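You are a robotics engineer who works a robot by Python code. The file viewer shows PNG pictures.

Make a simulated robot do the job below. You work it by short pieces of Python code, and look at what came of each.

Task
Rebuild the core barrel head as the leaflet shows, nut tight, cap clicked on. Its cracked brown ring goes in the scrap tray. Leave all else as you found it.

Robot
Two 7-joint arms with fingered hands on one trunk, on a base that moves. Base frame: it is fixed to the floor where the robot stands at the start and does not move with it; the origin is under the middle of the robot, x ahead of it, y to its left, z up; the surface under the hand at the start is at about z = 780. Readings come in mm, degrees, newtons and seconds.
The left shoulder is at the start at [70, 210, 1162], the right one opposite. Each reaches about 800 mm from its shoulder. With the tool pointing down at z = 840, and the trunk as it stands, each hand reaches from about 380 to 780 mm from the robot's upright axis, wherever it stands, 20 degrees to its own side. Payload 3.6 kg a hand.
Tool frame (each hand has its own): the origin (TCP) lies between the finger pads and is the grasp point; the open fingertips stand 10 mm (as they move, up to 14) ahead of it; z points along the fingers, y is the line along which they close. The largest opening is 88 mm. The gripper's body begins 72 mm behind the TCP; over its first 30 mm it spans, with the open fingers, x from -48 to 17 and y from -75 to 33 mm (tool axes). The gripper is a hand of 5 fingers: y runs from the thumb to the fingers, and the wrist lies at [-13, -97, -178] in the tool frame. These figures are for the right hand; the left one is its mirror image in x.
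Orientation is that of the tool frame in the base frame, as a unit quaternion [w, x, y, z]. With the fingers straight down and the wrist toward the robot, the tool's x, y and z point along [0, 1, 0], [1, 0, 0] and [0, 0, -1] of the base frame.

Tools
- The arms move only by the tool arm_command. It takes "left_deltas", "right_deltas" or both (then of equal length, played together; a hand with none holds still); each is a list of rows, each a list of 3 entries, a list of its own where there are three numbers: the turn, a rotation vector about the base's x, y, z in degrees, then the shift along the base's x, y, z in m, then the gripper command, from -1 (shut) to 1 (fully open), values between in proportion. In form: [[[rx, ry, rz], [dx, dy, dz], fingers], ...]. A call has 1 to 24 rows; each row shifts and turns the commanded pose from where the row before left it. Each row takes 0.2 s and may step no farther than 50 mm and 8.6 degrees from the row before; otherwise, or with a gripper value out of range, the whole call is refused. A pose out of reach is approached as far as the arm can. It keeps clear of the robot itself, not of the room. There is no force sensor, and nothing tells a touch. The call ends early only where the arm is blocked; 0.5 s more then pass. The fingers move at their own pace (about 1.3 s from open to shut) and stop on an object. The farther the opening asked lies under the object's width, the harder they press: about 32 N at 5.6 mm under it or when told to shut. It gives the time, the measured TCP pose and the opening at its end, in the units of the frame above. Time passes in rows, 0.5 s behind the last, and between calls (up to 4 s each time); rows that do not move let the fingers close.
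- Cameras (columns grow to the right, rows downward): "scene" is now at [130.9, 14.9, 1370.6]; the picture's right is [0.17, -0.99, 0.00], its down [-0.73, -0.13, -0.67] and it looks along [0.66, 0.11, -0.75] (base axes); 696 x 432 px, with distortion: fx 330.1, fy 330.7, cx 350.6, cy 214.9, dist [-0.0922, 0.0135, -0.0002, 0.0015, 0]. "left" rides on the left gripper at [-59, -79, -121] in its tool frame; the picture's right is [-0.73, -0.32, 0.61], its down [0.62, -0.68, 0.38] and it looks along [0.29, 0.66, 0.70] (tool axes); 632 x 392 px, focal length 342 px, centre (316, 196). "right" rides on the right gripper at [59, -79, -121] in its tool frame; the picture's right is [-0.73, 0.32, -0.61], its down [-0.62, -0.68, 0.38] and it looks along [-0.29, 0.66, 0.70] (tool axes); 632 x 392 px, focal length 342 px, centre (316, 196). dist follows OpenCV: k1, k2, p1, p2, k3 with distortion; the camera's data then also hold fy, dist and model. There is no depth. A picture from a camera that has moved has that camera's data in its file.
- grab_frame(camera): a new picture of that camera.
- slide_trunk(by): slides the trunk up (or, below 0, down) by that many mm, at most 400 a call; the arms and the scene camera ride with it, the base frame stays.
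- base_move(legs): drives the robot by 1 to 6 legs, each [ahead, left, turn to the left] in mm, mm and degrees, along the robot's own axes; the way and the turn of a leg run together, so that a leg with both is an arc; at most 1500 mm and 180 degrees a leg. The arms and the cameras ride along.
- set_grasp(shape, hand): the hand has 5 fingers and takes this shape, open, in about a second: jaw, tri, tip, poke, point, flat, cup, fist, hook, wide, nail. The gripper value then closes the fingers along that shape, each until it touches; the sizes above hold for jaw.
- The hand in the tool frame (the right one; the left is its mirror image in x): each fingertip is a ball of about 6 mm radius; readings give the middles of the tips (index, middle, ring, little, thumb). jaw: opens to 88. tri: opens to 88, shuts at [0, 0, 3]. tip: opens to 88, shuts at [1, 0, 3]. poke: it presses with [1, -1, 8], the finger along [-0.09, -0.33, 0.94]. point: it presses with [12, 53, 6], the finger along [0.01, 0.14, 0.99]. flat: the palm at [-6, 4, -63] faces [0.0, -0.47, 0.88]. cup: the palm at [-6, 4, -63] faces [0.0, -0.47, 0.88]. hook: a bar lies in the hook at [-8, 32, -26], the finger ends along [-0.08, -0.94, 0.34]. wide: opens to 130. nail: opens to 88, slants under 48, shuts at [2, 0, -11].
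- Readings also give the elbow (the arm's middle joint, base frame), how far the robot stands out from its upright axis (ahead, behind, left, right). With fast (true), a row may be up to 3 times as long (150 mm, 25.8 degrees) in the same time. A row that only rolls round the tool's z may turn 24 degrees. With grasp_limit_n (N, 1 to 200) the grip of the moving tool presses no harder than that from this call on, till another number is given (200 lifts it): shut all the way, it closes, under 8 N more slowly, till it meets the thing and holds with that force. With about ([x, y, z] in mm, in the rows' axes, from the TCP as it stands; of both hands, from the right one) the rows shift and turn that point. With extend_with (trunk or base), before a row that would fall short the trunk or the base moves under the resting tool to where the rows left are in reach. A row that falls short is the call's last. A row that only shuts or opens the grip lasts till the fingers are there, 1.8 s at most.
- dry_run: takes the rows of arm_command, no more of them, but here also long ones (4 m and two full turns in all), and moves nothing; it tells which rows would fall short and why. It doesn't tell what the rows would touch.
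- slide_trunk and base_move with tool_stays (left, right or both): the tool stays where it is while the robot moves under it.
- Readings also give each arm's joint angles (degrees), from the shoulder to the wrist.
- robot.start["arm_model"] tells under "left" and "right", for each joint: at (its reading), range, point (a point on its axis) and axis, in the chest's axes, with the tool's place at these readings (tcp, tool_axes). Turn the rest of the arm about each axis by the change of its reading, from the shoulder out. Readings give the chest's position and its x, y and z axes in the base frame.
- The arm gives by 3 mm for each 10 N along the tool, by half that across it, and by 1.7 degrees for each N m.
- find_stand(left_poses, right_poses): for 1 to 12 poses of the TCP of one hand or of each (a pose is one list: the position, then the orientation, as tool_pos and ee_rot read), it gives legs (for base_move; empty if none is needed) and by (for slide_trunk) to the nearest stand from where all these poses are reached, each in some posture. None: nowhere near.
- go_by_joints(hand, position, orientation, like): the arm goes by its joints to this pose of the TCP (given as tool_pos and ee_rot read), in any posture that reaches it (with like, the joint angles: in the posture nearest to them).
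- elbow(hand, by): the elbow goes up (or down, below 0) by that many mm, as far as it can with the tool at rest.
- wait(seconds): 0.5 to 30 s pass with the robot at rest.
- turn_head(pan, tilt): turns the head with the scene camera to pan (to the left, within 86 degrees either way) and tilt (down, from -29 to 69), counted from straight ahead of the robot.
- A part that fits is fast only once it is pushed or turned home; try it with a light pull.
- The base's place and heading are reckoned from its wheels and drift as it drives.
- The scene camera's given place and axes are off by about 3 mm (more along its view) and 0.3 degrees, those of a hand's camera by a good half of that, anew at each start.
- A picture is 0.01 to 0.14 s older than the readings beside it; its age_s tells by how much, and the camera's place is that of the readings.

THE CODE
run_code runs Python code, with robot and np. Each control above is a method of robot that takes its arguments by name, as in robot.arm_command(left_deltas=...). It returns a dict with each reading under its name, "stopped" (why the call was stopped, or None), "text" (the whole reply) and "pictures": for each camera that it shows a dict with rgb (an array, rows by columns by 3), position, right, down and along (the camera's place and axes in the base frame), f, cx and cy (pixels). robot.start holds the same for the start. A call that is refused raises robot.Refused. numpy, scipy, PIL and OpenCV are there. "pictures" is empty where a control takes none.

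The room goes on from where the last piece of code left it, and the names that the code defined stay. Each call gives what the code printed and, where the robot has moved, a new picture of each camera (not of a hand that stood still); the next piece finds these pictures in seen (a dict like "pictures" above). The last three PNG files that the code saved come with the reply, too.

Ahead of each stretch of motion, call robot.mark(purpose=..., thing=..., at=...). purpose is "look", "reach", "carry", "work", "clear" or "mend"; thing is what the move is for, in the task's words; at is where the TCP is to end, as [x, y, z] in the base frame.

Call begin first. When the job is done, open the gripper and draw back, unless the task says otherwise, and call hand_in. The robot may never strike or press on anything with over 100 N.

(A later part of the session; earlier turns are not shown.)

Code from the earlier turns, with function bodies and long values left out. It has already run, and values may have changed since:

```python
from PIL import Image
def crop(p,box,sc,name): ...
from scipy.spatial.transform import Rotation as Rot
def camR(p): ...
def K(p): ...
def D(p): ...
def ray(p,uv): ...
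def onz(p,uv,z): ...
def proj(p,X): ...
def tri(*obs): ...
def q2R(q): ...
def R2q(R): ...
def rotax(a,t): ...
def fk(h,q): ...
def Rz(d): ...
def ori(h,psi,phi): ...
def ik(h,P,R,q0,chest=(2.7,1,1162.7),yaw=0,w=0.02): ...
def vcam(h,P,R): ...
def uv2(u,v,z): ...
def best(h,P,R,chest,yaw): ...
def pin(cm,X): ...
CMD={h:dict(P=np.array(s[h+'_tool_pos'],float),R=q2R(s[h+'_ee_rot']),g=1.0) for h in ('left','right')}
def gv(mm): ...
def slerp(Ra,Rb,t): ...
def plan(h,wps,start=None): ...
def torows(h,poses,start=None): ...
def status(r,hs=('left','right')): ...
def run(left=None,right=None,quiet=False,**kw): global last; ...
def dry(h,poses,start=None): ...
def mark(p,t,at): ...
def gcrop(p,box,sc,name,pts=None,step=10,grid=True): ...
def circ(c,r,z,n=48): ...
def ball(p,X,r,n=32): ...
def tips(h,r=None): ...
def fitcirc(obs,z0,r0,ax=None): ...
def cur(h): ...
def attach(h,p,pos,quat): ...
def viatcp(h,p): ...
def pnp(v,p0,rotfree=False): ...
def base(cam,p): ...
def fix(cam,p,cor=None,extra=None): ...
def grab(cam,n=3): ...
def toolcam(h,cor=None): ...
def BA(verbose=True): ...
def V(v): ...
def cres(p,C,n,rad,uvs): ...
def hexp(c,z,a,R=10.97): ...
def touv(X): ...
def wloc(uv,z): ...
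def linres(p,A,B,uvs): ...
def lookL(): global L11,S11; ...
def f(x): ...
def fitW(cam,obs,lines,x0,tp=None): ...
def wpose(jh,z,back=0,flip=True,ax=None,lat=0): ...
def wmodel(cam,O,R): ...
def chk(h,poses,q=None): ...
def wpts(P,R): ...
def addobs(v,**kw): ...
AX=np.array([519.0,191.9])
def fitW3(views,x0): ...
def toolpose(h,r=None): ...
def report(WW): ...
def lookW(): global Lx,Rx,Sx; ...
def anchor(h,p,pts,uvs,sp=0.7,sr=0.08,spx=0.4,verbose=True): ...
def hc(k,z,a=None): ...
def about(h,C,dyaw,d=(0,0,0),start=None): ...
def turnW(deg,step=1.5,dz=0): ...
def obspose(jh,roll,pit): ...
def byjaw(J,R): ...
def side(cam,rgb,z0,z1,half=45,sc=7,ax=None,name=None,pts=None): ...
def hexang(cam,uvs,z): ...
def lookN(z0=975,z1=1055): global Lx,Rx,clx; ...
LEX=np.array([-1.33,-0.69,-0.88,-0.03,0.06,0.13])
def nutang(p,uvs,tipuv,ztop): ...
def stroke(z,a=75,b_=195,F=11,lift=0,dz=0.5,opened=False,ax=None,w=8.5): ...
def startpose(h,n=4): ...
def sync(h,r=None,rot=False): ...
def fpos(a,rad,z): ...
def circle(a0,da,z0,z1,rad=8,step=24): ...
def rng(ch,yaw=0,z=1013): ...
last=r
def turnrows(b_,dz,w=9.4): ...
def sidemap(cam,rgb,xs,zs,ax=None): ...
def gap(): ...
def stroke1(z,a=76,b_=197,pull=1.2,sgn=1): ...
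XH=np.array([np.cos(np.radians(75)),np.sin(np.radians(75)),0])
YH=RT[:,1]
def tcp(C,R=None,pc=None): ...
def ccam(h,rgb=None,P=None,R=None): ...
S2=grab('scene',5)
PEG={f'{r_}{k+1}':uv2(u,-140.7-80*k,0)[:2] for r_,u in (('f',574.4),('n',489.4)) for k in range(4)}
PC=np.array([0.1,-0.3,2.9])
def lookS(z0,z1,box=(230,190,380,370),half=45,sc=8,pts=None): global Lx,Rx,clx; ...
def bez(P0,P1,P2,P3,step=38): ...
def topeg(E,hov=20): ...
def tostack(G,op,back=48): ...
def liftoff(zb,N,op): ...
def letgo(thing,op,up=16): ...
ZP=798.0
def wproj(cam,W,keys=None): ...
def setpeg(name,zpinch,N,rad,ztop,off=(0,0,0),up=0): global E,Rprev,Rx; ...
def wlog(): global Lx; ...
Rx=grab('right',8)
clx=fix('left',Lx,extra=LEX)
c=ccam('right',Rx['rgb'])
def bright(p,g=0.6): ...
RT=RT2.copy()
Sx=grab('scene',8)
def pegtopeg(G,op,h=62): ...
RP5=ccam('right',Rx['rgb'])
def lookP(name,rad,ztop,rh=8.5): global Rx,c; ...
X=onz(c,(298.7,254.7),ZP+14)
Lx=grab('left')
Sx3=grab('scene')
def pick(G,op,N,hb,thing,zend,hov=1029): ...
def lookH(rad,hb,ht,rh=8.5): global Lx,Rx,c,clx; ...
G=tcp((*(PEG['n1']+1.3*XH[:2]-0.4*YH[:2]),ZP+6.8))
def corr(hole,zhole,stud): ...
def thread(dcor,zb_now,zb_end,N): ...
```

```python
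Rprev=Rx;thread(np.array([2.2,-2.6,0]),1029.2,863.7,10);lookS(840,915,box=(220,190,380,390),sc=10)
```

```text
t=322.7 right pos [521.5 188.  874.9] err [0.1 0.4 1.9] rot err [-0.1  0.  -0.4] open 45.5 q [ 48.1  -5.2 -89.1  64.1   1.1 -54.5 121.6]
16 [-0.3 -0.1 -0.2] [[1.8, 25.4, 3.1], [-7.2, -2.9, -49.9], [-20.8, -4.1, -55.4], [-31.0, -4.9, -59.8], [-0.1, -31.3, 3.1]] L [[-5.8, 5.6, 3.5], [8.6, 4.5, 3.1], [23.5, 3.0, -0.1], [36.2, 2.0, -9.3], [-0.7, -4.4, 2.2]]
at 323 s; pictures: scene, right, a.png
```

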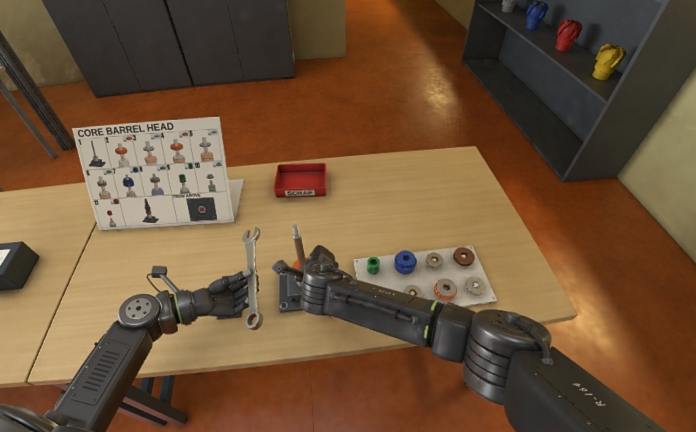

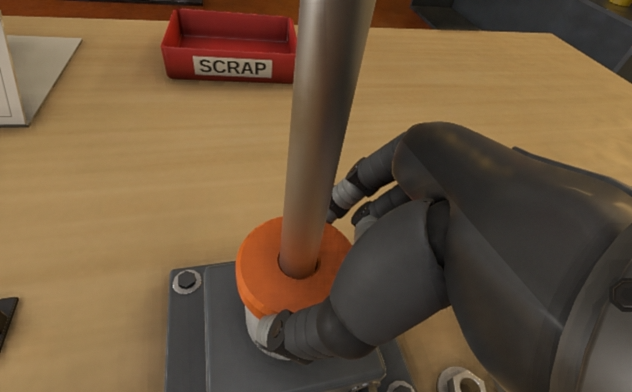

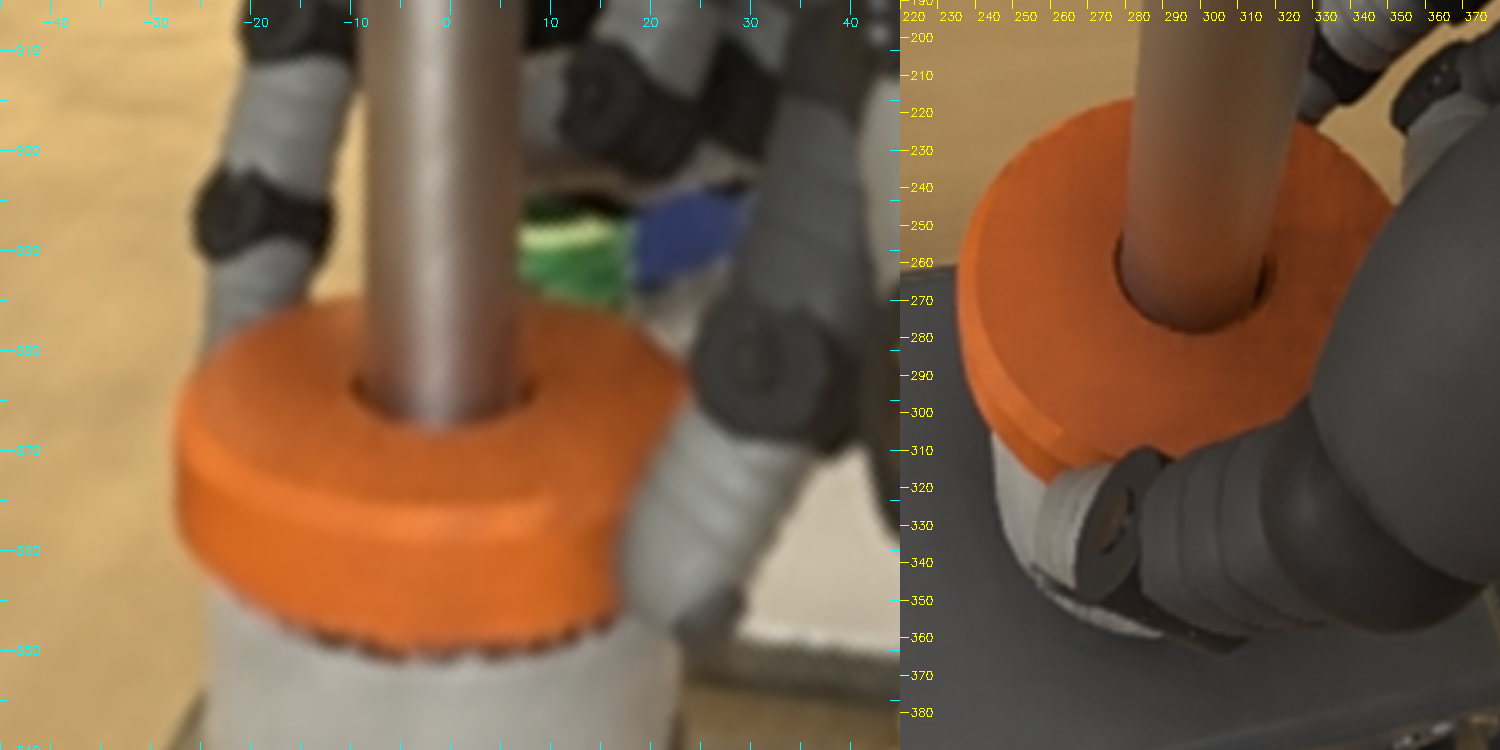

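```python
def fromstack(thing,op,G,op2,nxt):
    P0=CMD['right']['P'].copy();A=P0-40*XH+[0,0,8]
    mark('clear',thing,A);run(right=plan('right',[dict(g=gv(op)),dict(P=P0-14*XH+[0,0,3]),dict(P=A)]),quiet=True)
    mark('reach',nxt,G);H=G+[0,0,22];d=H-A;d[2]=0
    pr=plan('right',[dict(P=p,v=50,g=gv(op2)) for p in bez(A,A-50*XH+0.2*d+[0,0,max(0,890-A[2])],H+[0,0,85],H)]+[dict(P=G+[0,0,8],v=14),dict(P=G,v=8)])
    r=run(right=pr);print(len(pr),sync('right'),r['right_fingertips'],'L',r['left_fingertips'])
G=tcp((*PEG['n4'],ZP+2.3))
A=CMD['right']['P']-40*XH+[0,0,8];H=G+[0,0,22];d=H-A;d[2]=0;print(np.array(bez(A,A-50*XH+0.2*d+[0,0,max(0,890-A[2])],H+[0,0,85],H)))
fromstack('new orange ring',68,G,60,'washer');lookP('n4',23.2,ZP+4.4)
```

```text
[[ 511.5  126.9  882.4]
 [ 513.9   98.7  884.4]
 [ 518.    65.6  886.5]
 [ 523.7   28.9  888.3]
 [ 530.8  -10.1  889.4]
 [ 538.8  -50.3  889.3]
 [ 547.6  -90.2  887.5]
 [ 556.5 -128.7  883.4]
 [ 565.2 -164.1  876. ]
 [ 572.8 -194.2  863.9]
 [ 578.3 -214.7  845.5]
 [ 579.9 -220.6  824.7]]
t=328.0 right pos [ 580.4 -222.6  803. ] err [ 0.5 -2.   0.3] rot err [-0.   0.1 -0.4] open 62.5 q [ 44.3  42.  -85.2  66.5   6.4  -9.6 113.1]
14 [-0.   0.   0.1] [[0.2, 35.5, 4.2], [-7.3, -2.7, -39.1], [-20.5, -6.6, -45.9], [-30.3, -7.0, -52.3], [-0.2, -36.3, 3.0]] L [[-5.8, 5.6, 3.5], [8.3, 2.8, 3.6], [22.9, 1.0, 0.7], [36.2, 2.0, -9.3], [-1.3, -5.1, 1.6]]
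at 328 s; pictures: scene, right, a.png
```

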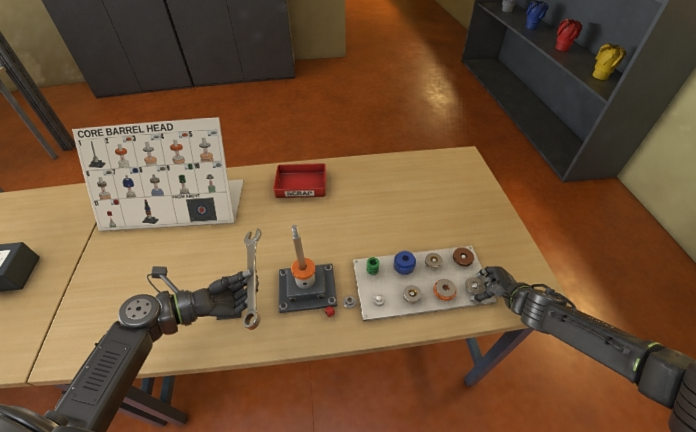

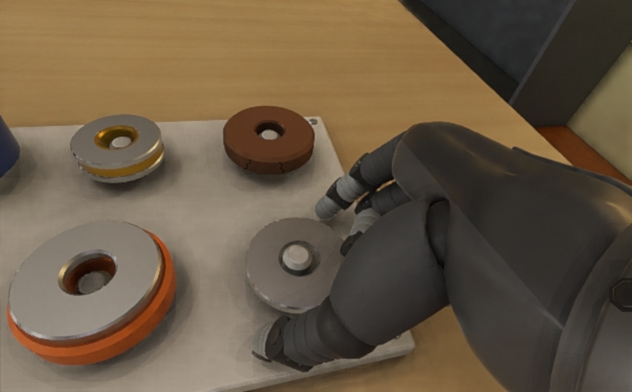

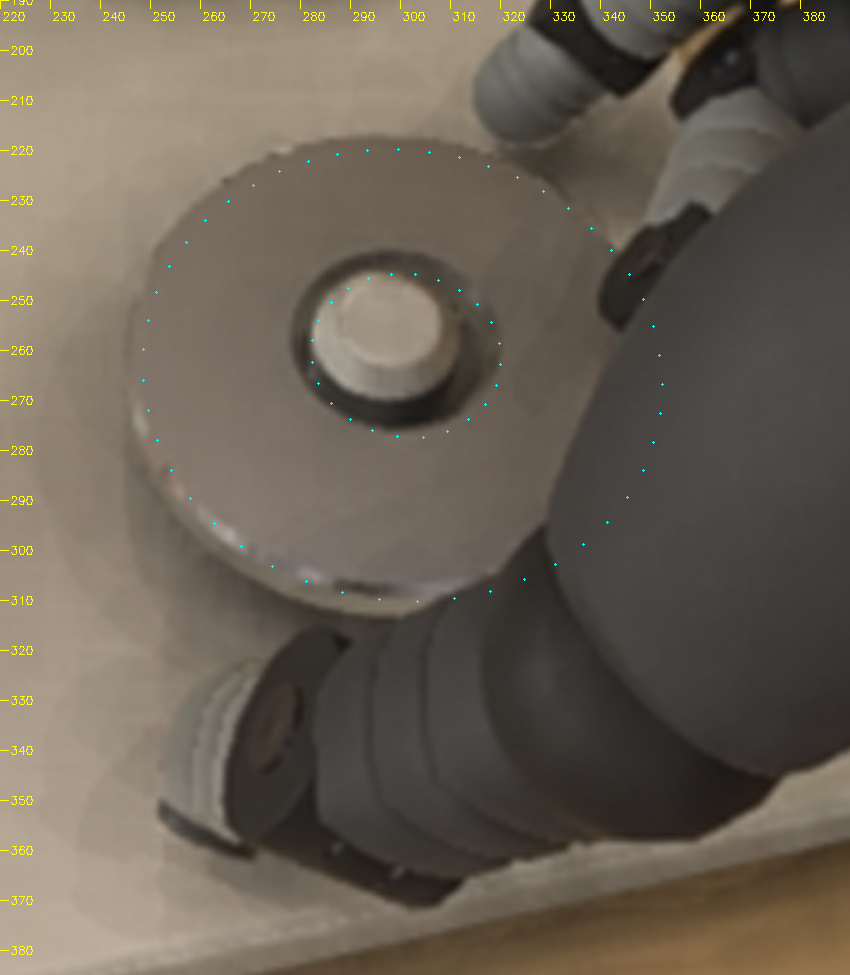

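```python
def pegcorr(hole,ref,z):
    d=onz(c,hole,z)-onz(c,ref,z);print('corr',d,d@XH,d@YH);return d
d=pegcorr((299,258),(302,259.7),ZP+4.4)
G=G+XH*(d@XH)+0.5*YH*(d@YH)
pick(G,52,11,2.2,'washer',878);lookH(23.2,2.2,4.4)
```

```text
corr [0.7 1.4 0. ] 1.5552103126800223 0.2990446917291982
t=333.2 right pos [ 519.9  190.3 1035.7] err [1.1 0.1 2.1] rot err [-0.1  0.  -0.5] open 38.5 q [ 71.1  -0.6 -92.7  87.3  23.3 -72.2 124.5]
19 [ 0.2  0.2 -0.2] [[-0.6, 24.5, 2.5], [-7.2, -2.1, -49.5], [-20.8, -4.4, -54.9], [-31.0, -5.4, -59.2], [0.2, -28.3, 2.4]] L [[-5.8, 5.6, 3.5], [9.4, 3.8, 3.0], [23.8, 1.5, 0.8], [36.2, 2.0, -9.3], [-0.3, -5.0, 2.5]]
at 333 s; pictures: scene, right, a.png
```

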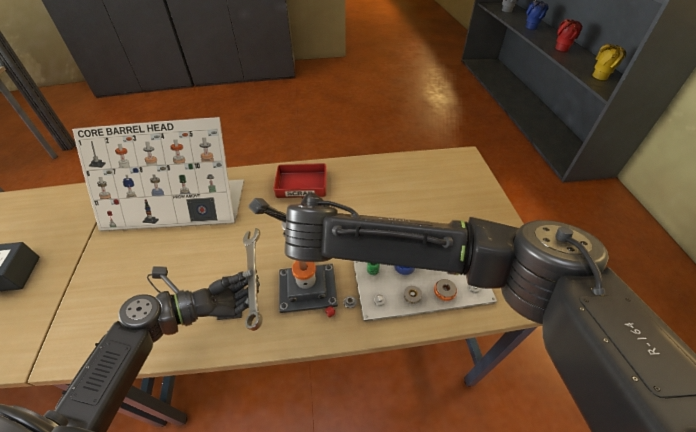

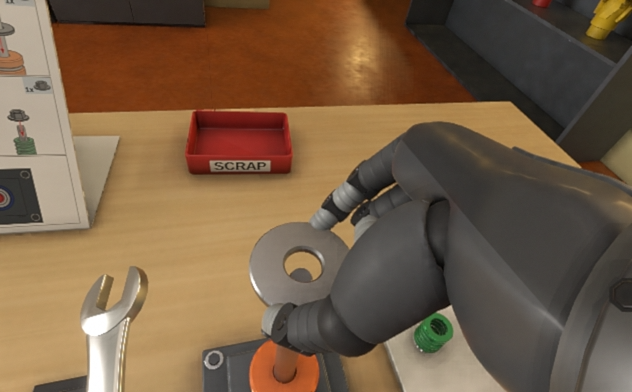

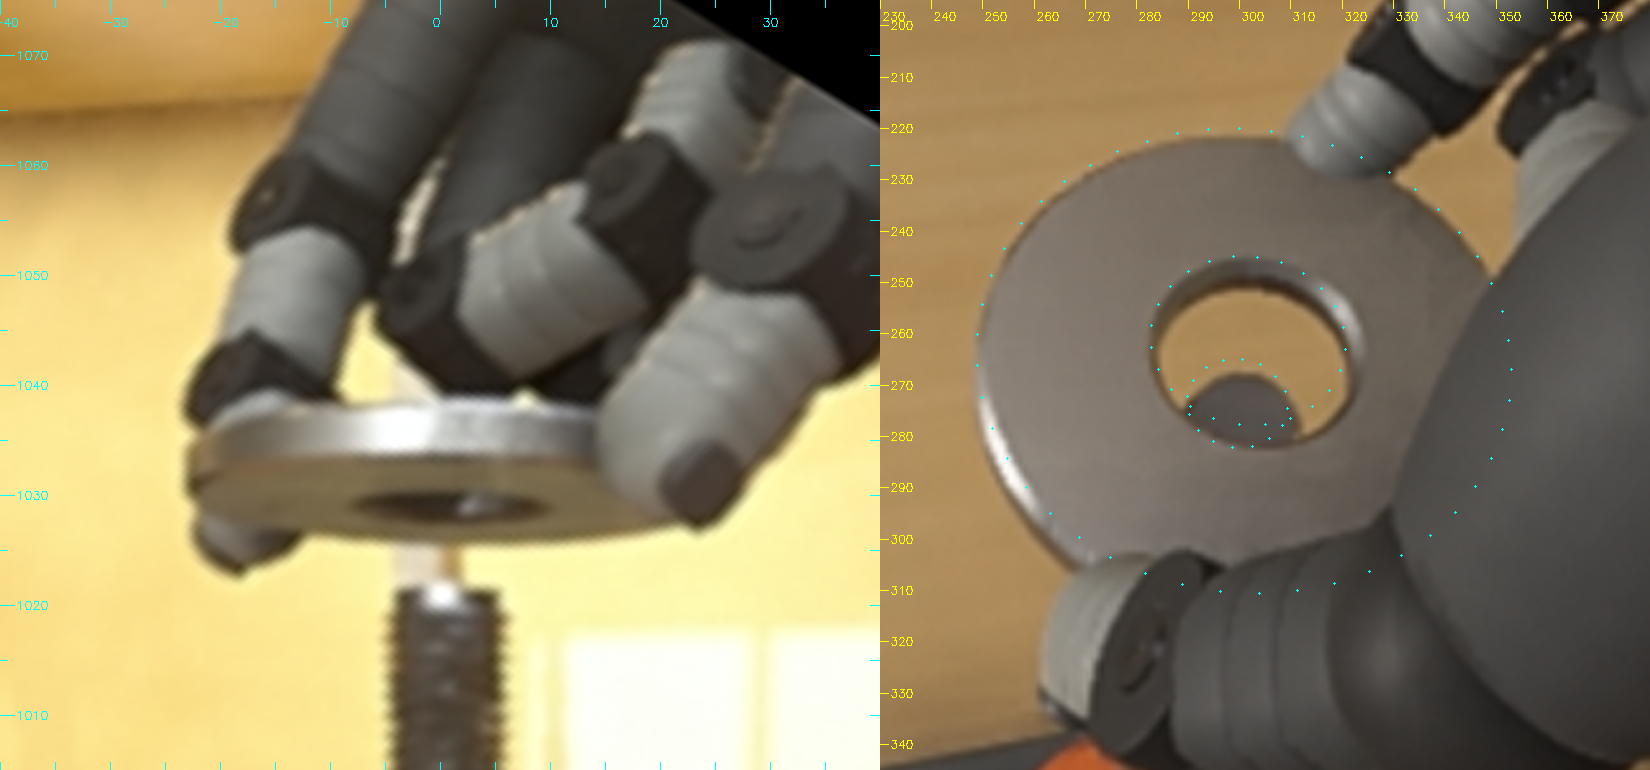

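```python
dcor=corr((303.3,263.8),1034.0,(300.5,276.5))
thread(0.5*dcor,1029.6,880.0,11);lookS(850,915,box=(220,190,380,390),sc=12)
```

```text
hole [ 517.   191.1 1034. ] stud [ 517.4  191.3 1022.1] corr [0.4 0.2 0. ] left-view lateral -0.4779925950963092
t=336.7 right pos [520.8 190.2 885.6] err [ 1.6 -0.3  1.8] rot err [-0.2 -0.1 -0.4] open 39.2 q [ 51.2  -5.  -92.3  66.5   3.9 -56.4 123.9]
15 [ 0.  -0.2  0. ] [[0.4, 23.6, 3.1], [-7.2, -2.1, -49.5], [-20.9, -3.9, -55.3], [-31.0, -5.4, -59.2], [0.2, -28.3, 2.4]] L [[-5.8, 5.6, 3.5], [9.4, 3.8, 3.0], [23.7, 2.6, 1.8], [36.2, 2.0, -9.3], [-0.3, -5.0, 2.5]]
at 337 s; pictures: scene, right, a.png
```

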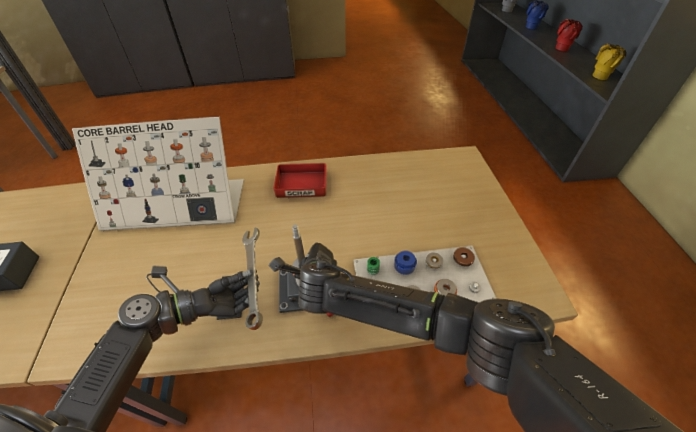

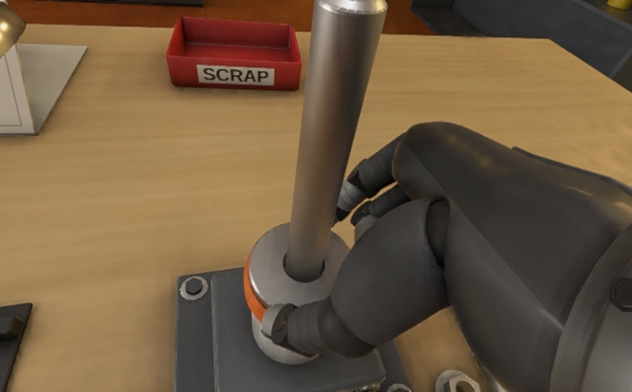

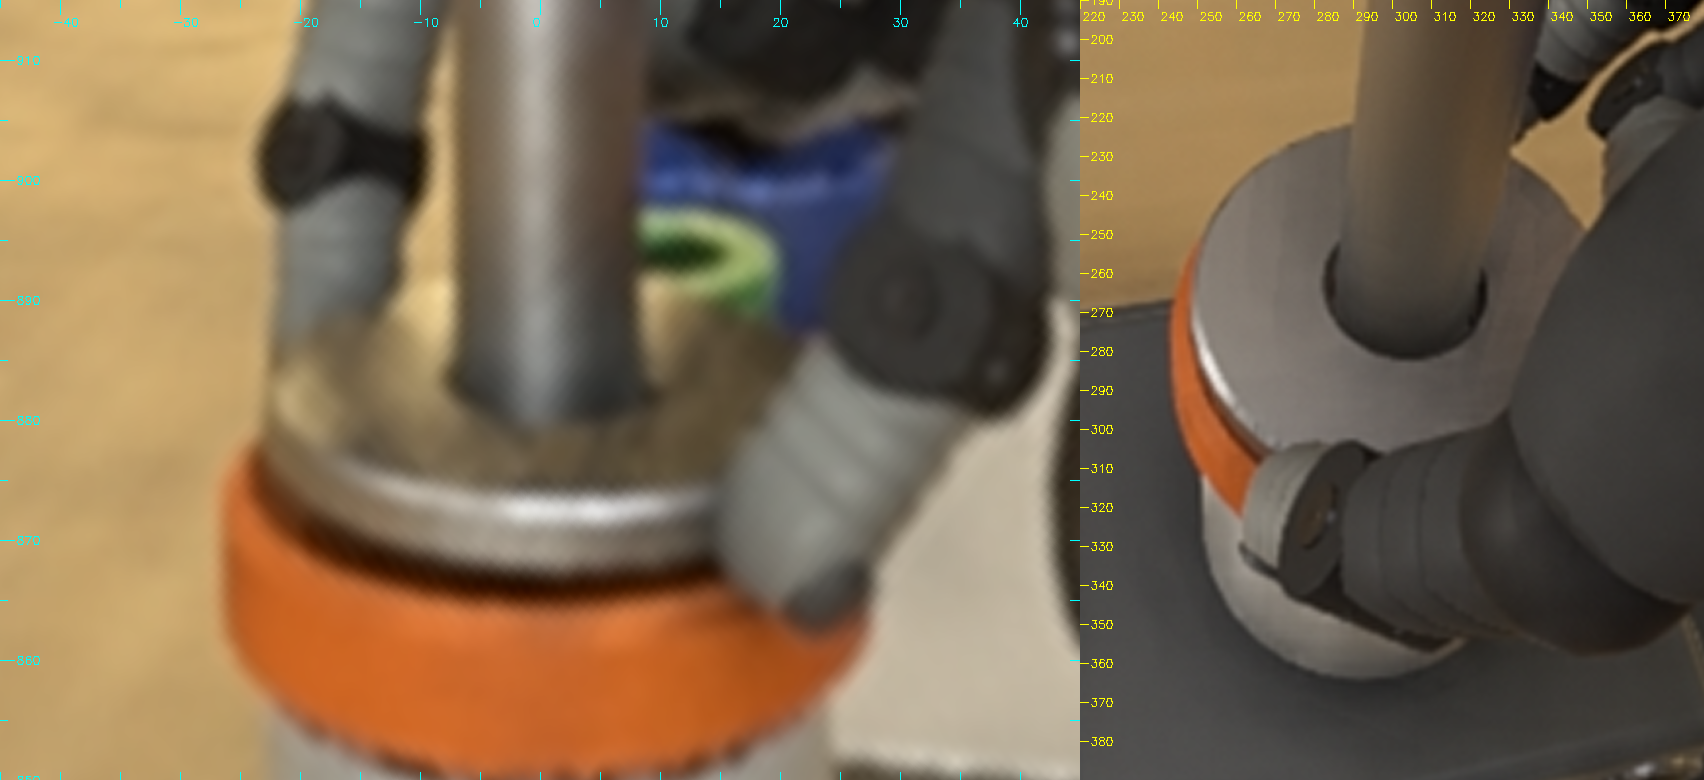

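```python
G=tcp((*PEG['n3'],ZP+6.2))+0.7*XH
fromstack('washer',66,G,68,'orange ring with its washer');lookP('n3',23.2,ZP+18.4)
Lx=grab('left');clx=fix('left',Lx,extra=LEX);side(clx,Lx['rgb'],845,905,40,10,name='c.png');
```

```text
t=341.8 right pos [ 557.  -144.9  806. ] err [ 0.6 -1.4 -0.6] rot err [-0.   0.  -0.2] open 66.6 q [ 44.3  38.6 -87.9  76.6  -3.4 -23.1 123.8]
12 [-0.2  0.1  0.2] [[0.3, 40.5, 3.2], [-6.8, -3.1, -38.6], [-21.0, -6.2, -47.5], [-31.1, -7.3, -51.6], [0.1, -40.1, 2.5]] L [[-5.8, 5.6, 3.5], [9.4, 3.8, 3.0], [24.0, 2.7, 1.2], [36.2, 2.0, -9.3], [-0.3, -5.0, 2.5]]
at 342 s; pictures: scene, right, a.png, c.png
```

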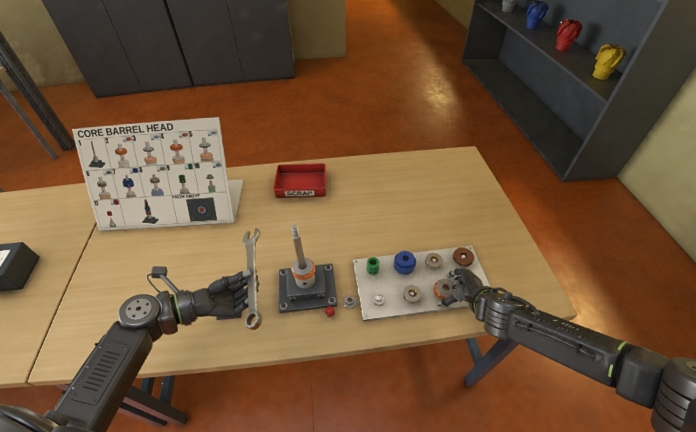

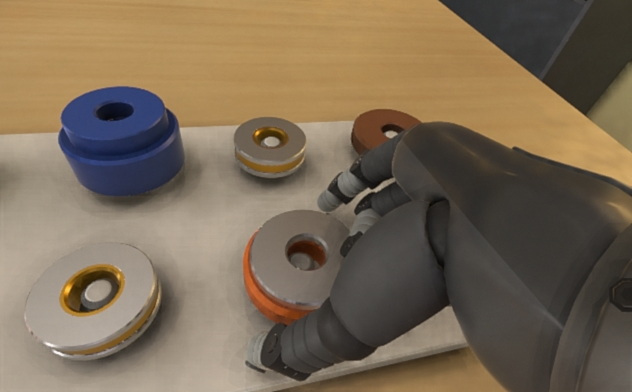

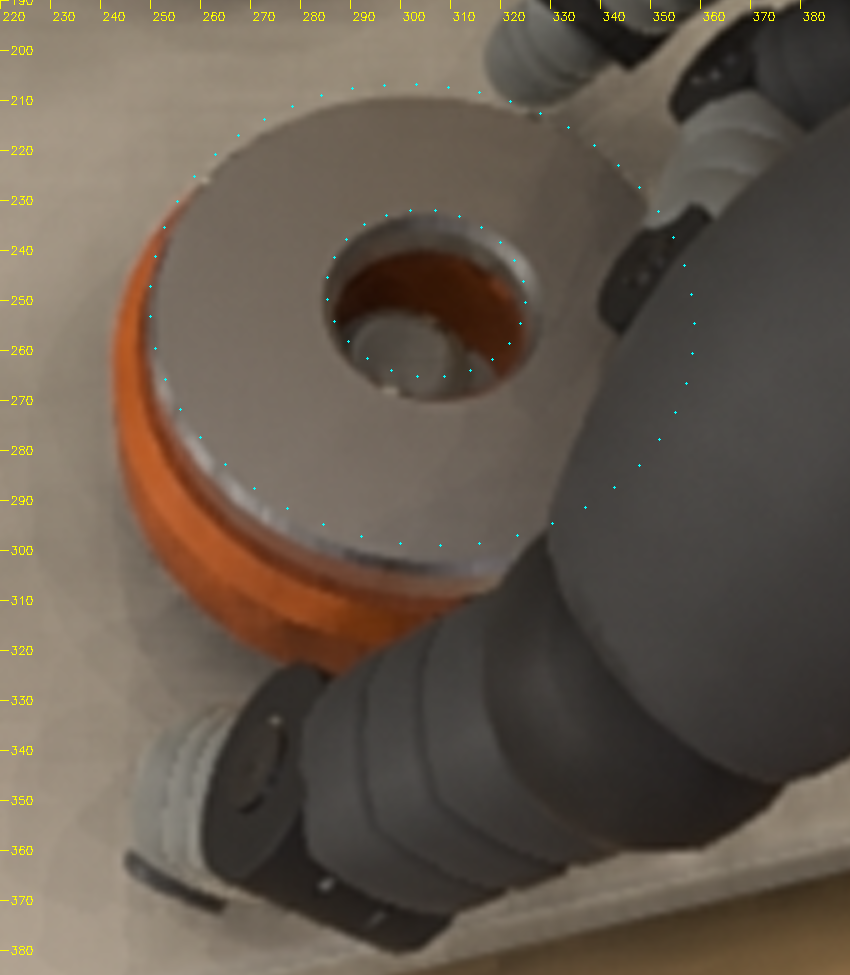

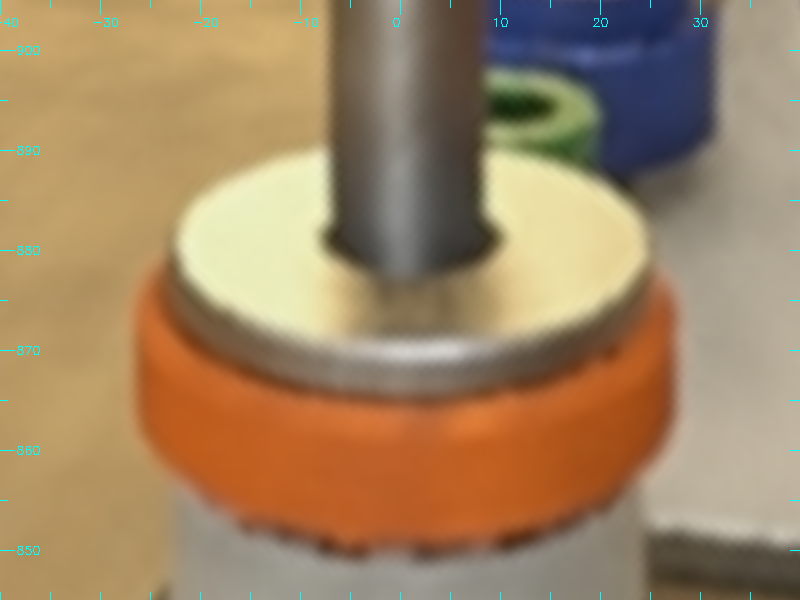

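```python
d=pegcorr((306.3,251.3),(302.6,248.3),ZP+18.4)
G=G+XH*(d@XH)+0.5*YH*(d@YH)
pick(G,58,10,6.2,'orange ring with its washer',882.5);lookH(23.2,6.2,18.4)
```

```text
corr [-1.3 -1.7  0. ] -1.9702377228338175 -0.7936121213390692
t=346.7 right pos [ 521.6  189.5 1037.4] err [ 2.8 -0.7 -0.2] rot err [-0.1  0.1 -0.2] open 44.8 q [ 69.5  -0.5 -90.   87.7  22.3 -73.5 122.1]
17 [ 0.5 -0.1 -0. ] [[0.1, 25.9, 3.2], [-6.5, -2.6, -49.9], [-21.0, -4.9, -55.0], [-31.0, -4.6, -60.0], [-0.1, -31.0, 2.7]] L [[-5.8, 5.6, 3.5], [9.4, 3.8, 3.0], [24.0, 2.7, 1.2], [36.2, 2.0, -9.3], [-0.3, -5.0, 2.5]]
at 347 s; pictures: scene, right, a.png
```

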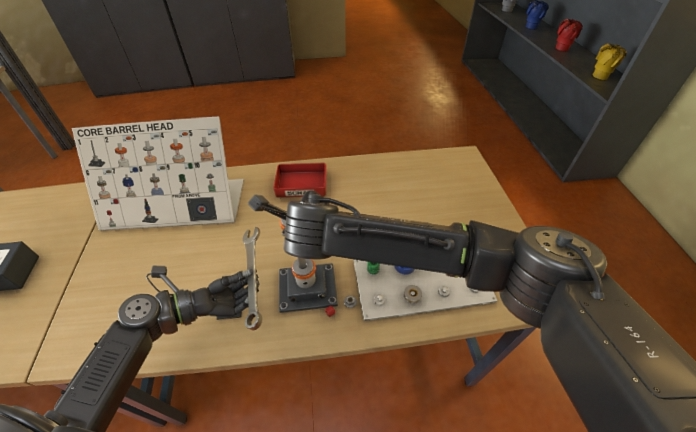

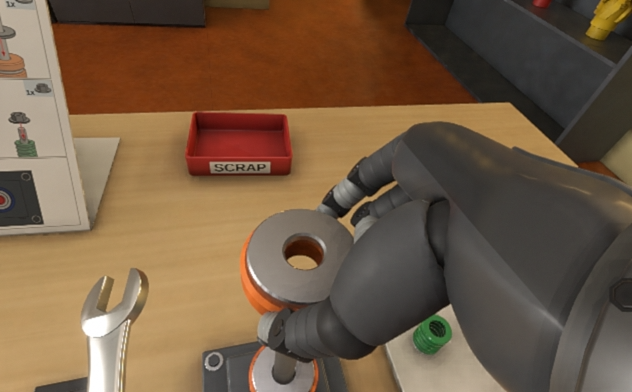

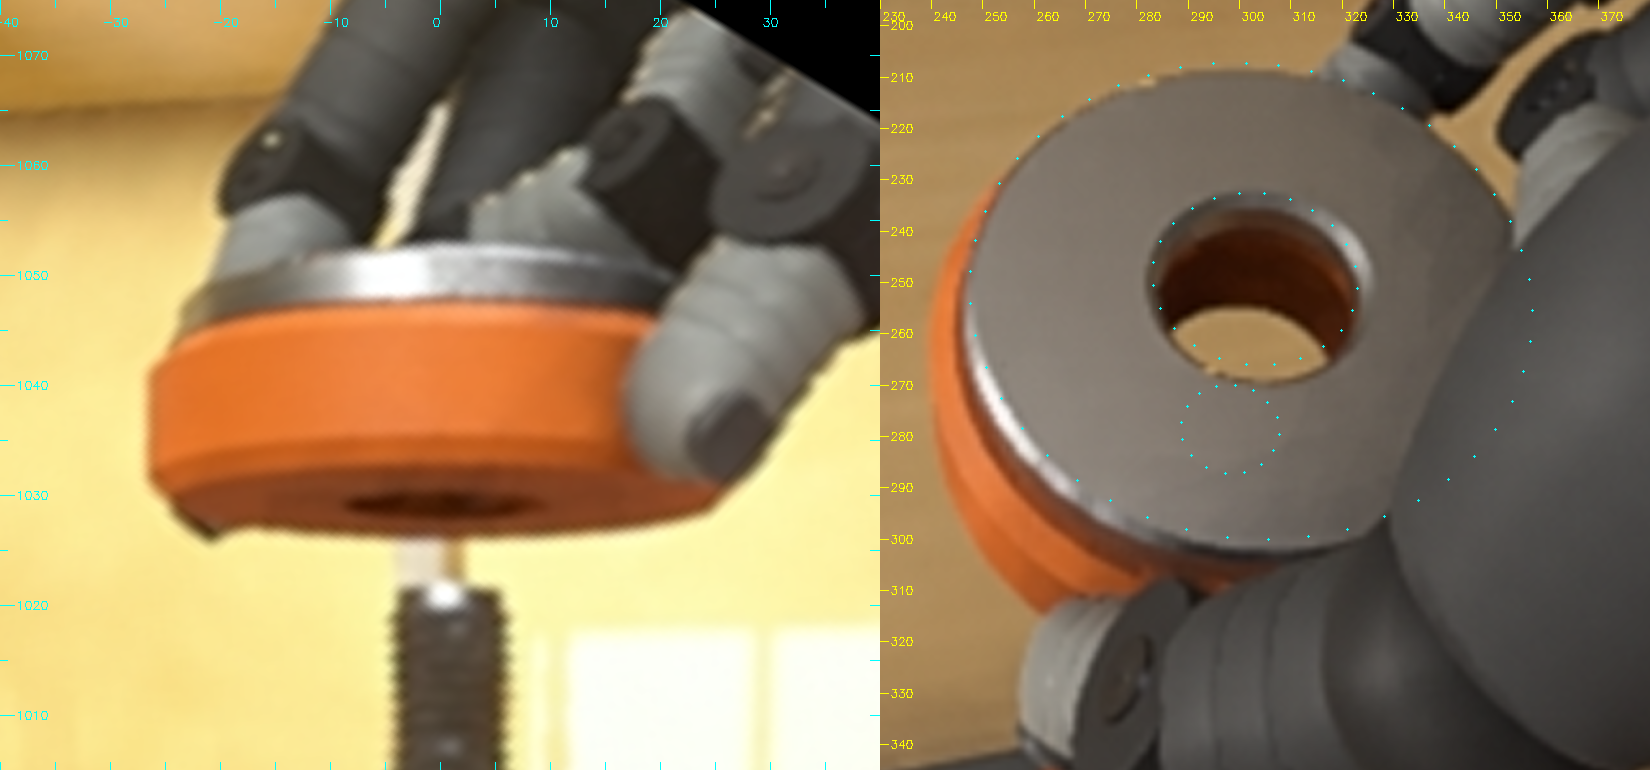

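```python
def thread(dcor,zb_now,zb_end,N,slow=984):
    P0=CMD['right']['P']+dcor;f=lambda zb:P0+[0,0,zb-zb_now]
    w=[dict(P=f(zb_now-2)),dict(P=f(1000),v=10)]
    if zb_end+10<slow: w+=[dict(P=f(slow),v=5.5),dict(P=f(zb_end+10),v=18)]
    pr=plan('right',w+[dict(P=f(zb_end),v=5.5)])
    r=run(right=pr,grasp_limit_n=N);print(len(pr),sync('right'),r['right_fingertips'],'L',r['left_fingertips'])
thread(np.array([-0.3,0,0]),1029.9,882.3,10,slow=973);lookS(855,935,box=(220,190,380,390),sc=10)
```

```text
t=350.3 right pos [519.1 190.4 891.2] err [0.1 0.3 1.3] rot err [-0.  -0.1 -0.2] open 44.5 q [ 51.4  -4.5 -91.9  67.8   4.1 -57.4 123.5]
16 [-0.4  0.4 -0.1] [[-0.4, 28.2, 3.7], [-6.5, -2.6, -49.9], [-21.0, -4.9, -55.0], [-31.0, -4.6, -60.0], [-0.3, -29.5, 1.8]] L [[-5.8, 5.6, 3.5], [9.4, 3.8, 3.0], [24.0, 2.7, 1.2], [36.2, 2.0, -9.3], [-0.3, -5.0, 2.5]]
at 350 s; pictures: scene, right, a.png
```

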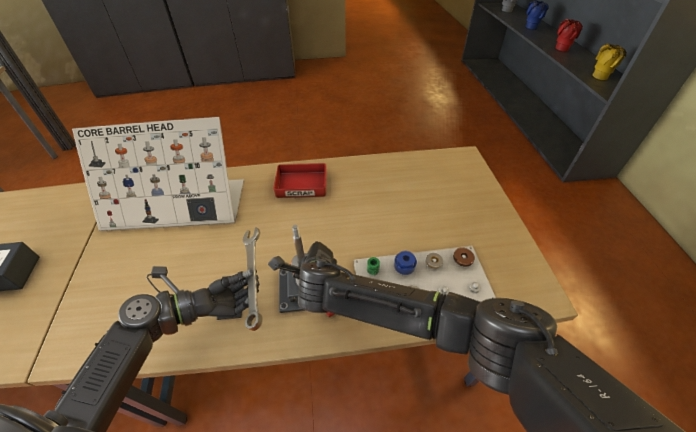

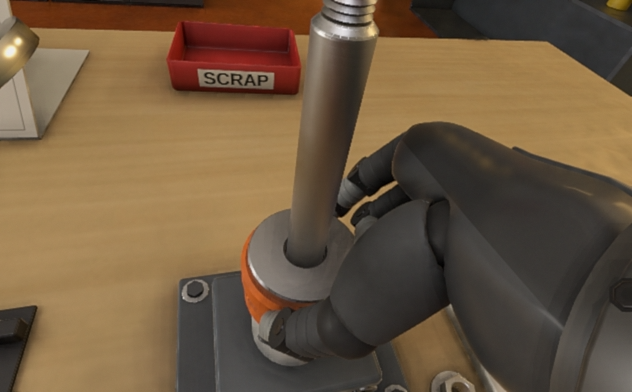

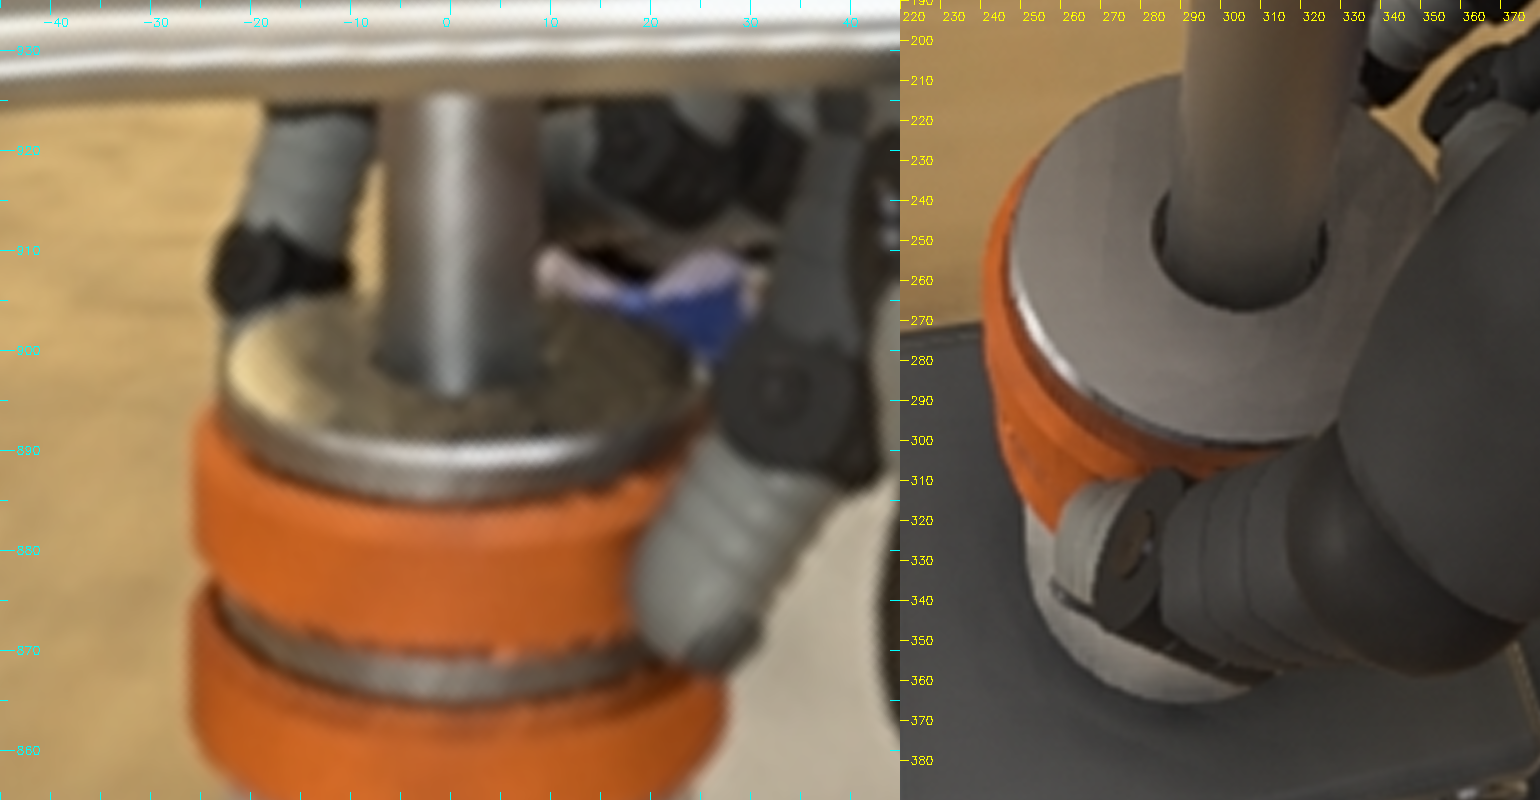

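```python
def fromstack(thing,op,G,op2,nxt,R=None):
    P0=CMD['right']['P'].copy();A=P0-40*XH+[0,0,8];R=RT if R is None else R
    mark('clear',thing,A);run(right=plan('right',[dict(g=gv(op)),dict(P=P0-14*XH+[0,0,3]),dict(P=A)]),quiet=True)
    mark('reach',nxt,G);H=G+[0,0,22];d=H-A;d[2]=0
    B=bez(A,A-50*XH+0.2*d+[0,0,max(0,890-A[2])],H+[0,0,85],H)
    pr=plan('right',[dict(P=p,v=50,g=gv(op2),R=slerp(RT,R,(i+1)/len(B))) for i,p in enumerate(B)]+[dict(P=G+[0,0,8],v=14),dict(P=G,v=8)])
    r=run(right=pr);print(len(pr),sync('right'),r['right_fingertips'],'L',r['left_fingertips'])
RB=Rz(-19)@RT;print(np.degrees(Rot.from_matrix(RB@RT.T).as_rotvec()))
# bearing centre as last seen from the brown ring's peg
X=onz(RP5,(92.7,289.8),ZP+13.3);print(X,X[:2]-PEG['f3'])
gcrop(RP5,(20,240,170,370),6,'c.png',[proj(RP5,circ(X,10,ZP+13.3)),proj(RP5,circ(X,20.5,ZP+13.3))])
G=tcp((*(PEG['f3']+[-0.8,0.8]),ZP+7),RB)
fromstack('orange ring with its washer',68,G,56,'lower bearing',RB);lookP('f3',21,ZP+13.3,10)
```

```text
[ -0.  -0. -19.]
[ 634.7 -117.   811.3] [-2.9  0.4]
t=355.2 right pos [ 637.3 -119.1  810.2] err [ 1.2 -1.   2.8] rot err [ 0.2 -0.1 -0.4] open 58.1 q [ 48.2  22.1 -86.   58.    1.2 -35.1 131.1]
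12 [ 0.1  0.2 -0.3] [[0.4, 34.0, 4.0], [-7.2, -2.2, -38.9], [-20.0, -6.5, -47.5], [-30.6, -6.2, -53.6], [-0.3, -33.7, 2.0]] L [[-5.8, 5.6, 3.5], [8.6, 3.9, 2.6], [22.8, 1.6, 1.9], [36.2, 2.0, -9.3], [-1.0, -4.5, 2.7]]
at 355 s; pictures: scene, right, c.png, a.png
```

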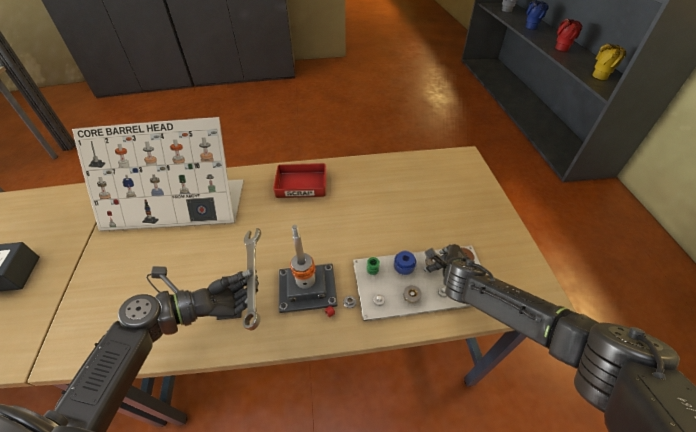

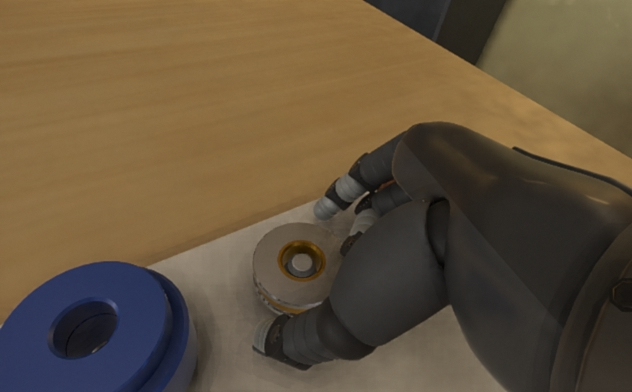

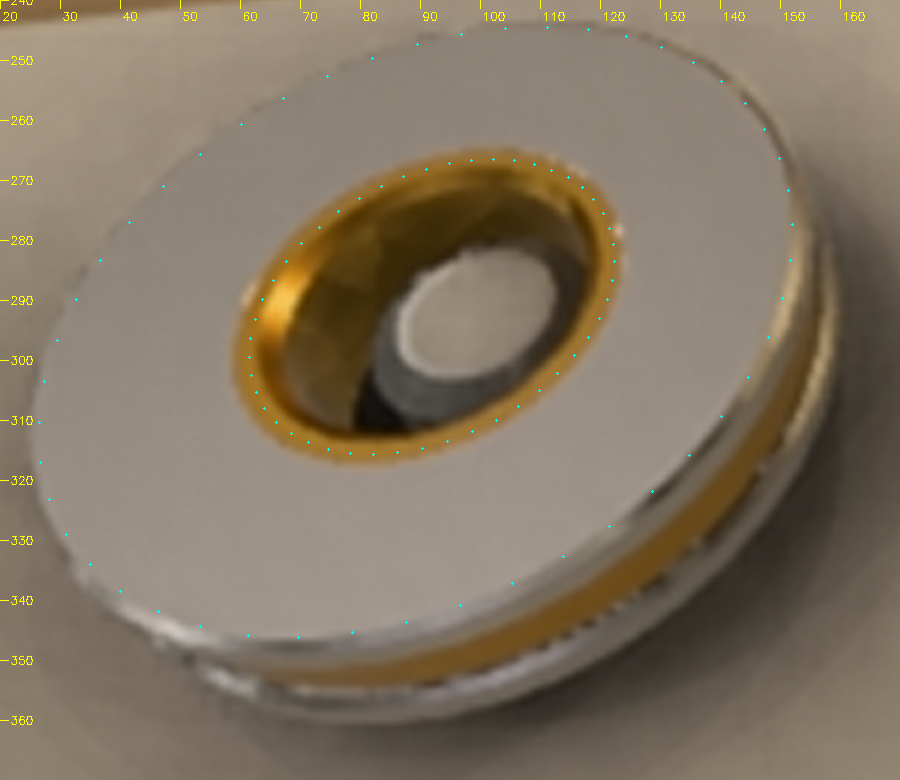

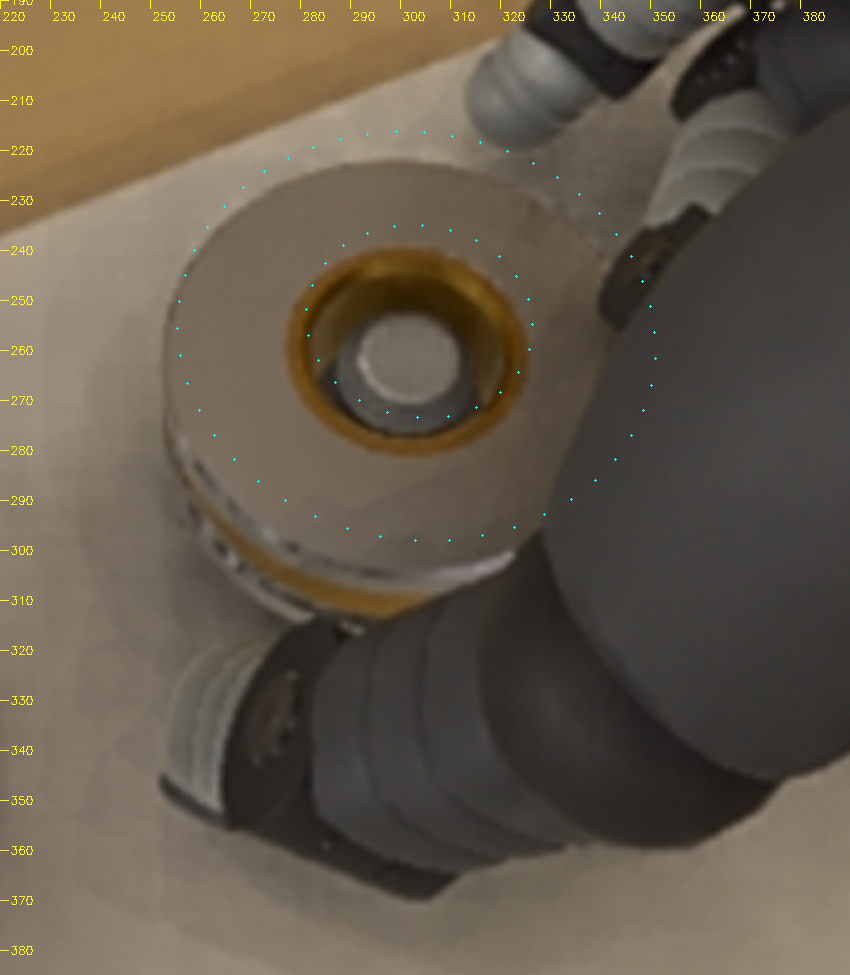

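```python
def pick(G,op,N,hb,thing,zend,hov=1029,off=(0,0,0)):
    H=tcp((*AX,hov+hb))+off;mark('carry',thing,tcp((*AX,zend+hb)));R0_=CMD['right']['R']
    P1=G+[0,0,18];d=H-P1;d[2]=0;B=bez(P1,P1+[0,0,130],H-0.6*d+[0,0,26],H)
    wps=[dict(P=G,g=gv(op)),dict(g=-1),dict(P=G+[0,0,5],v=5),dict(P=P1,v=13)]+[dict(P=p,v=50,R=slerp(R0_,RT,min(1,(i+1)/(len(B)-2)))) for i,p in enumerate(B)]
    pr=plan('right',wps)
    for P,_,_ in pr:
        C=P+RT@PC
        if np.linalg.norm(C[:2]-AX)<42: assert C[2]-hb>1026,(C,)
    r=run(right=pr,grasp_limit_n=N);print(len(pr),sync('right'),r['right_fingertips'],'L',r['left_fingertips'])
d=pegcorr((301.6,260.3),(302.7,256.7),ZP+13.3)
G=G+0.5*d+[0,0,-0.6]
pick(G,46,10,7,'lower bearing',901);lookH(21,7,13.3,10)
```

```text
corr [-1.7  0.9  0. ] 0.43588374864887436 -1.8572534303755042
t=360.1 right pos [ 519.8  189.4 1039.5] err [ 1.  -0.8  1.1] rot err [-0.  -0.1 -0.2] open 34.2 q [ 67.8  -0.3 -88.2  88.1  20.8 -74.2 120.6]
17 [ 0.1 -0.4  0.8] [[0.4, 23.1, 2.3], [-6.4, -2.1, -48.5], [-21.2, -4.9, -55.0], [-31.3, -4.9, -58.6], [-0.4, -25.5, 2.6]] L [[-5.8, 5.6, 3.5], [8.8, 4.1, 2.8], [23.9, 2.6, 1.1], [36.2, 2.0, -9.3], [-1.0, -4.5, 2.7]]
at 360 s; pictures: scene, right, a.png
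```

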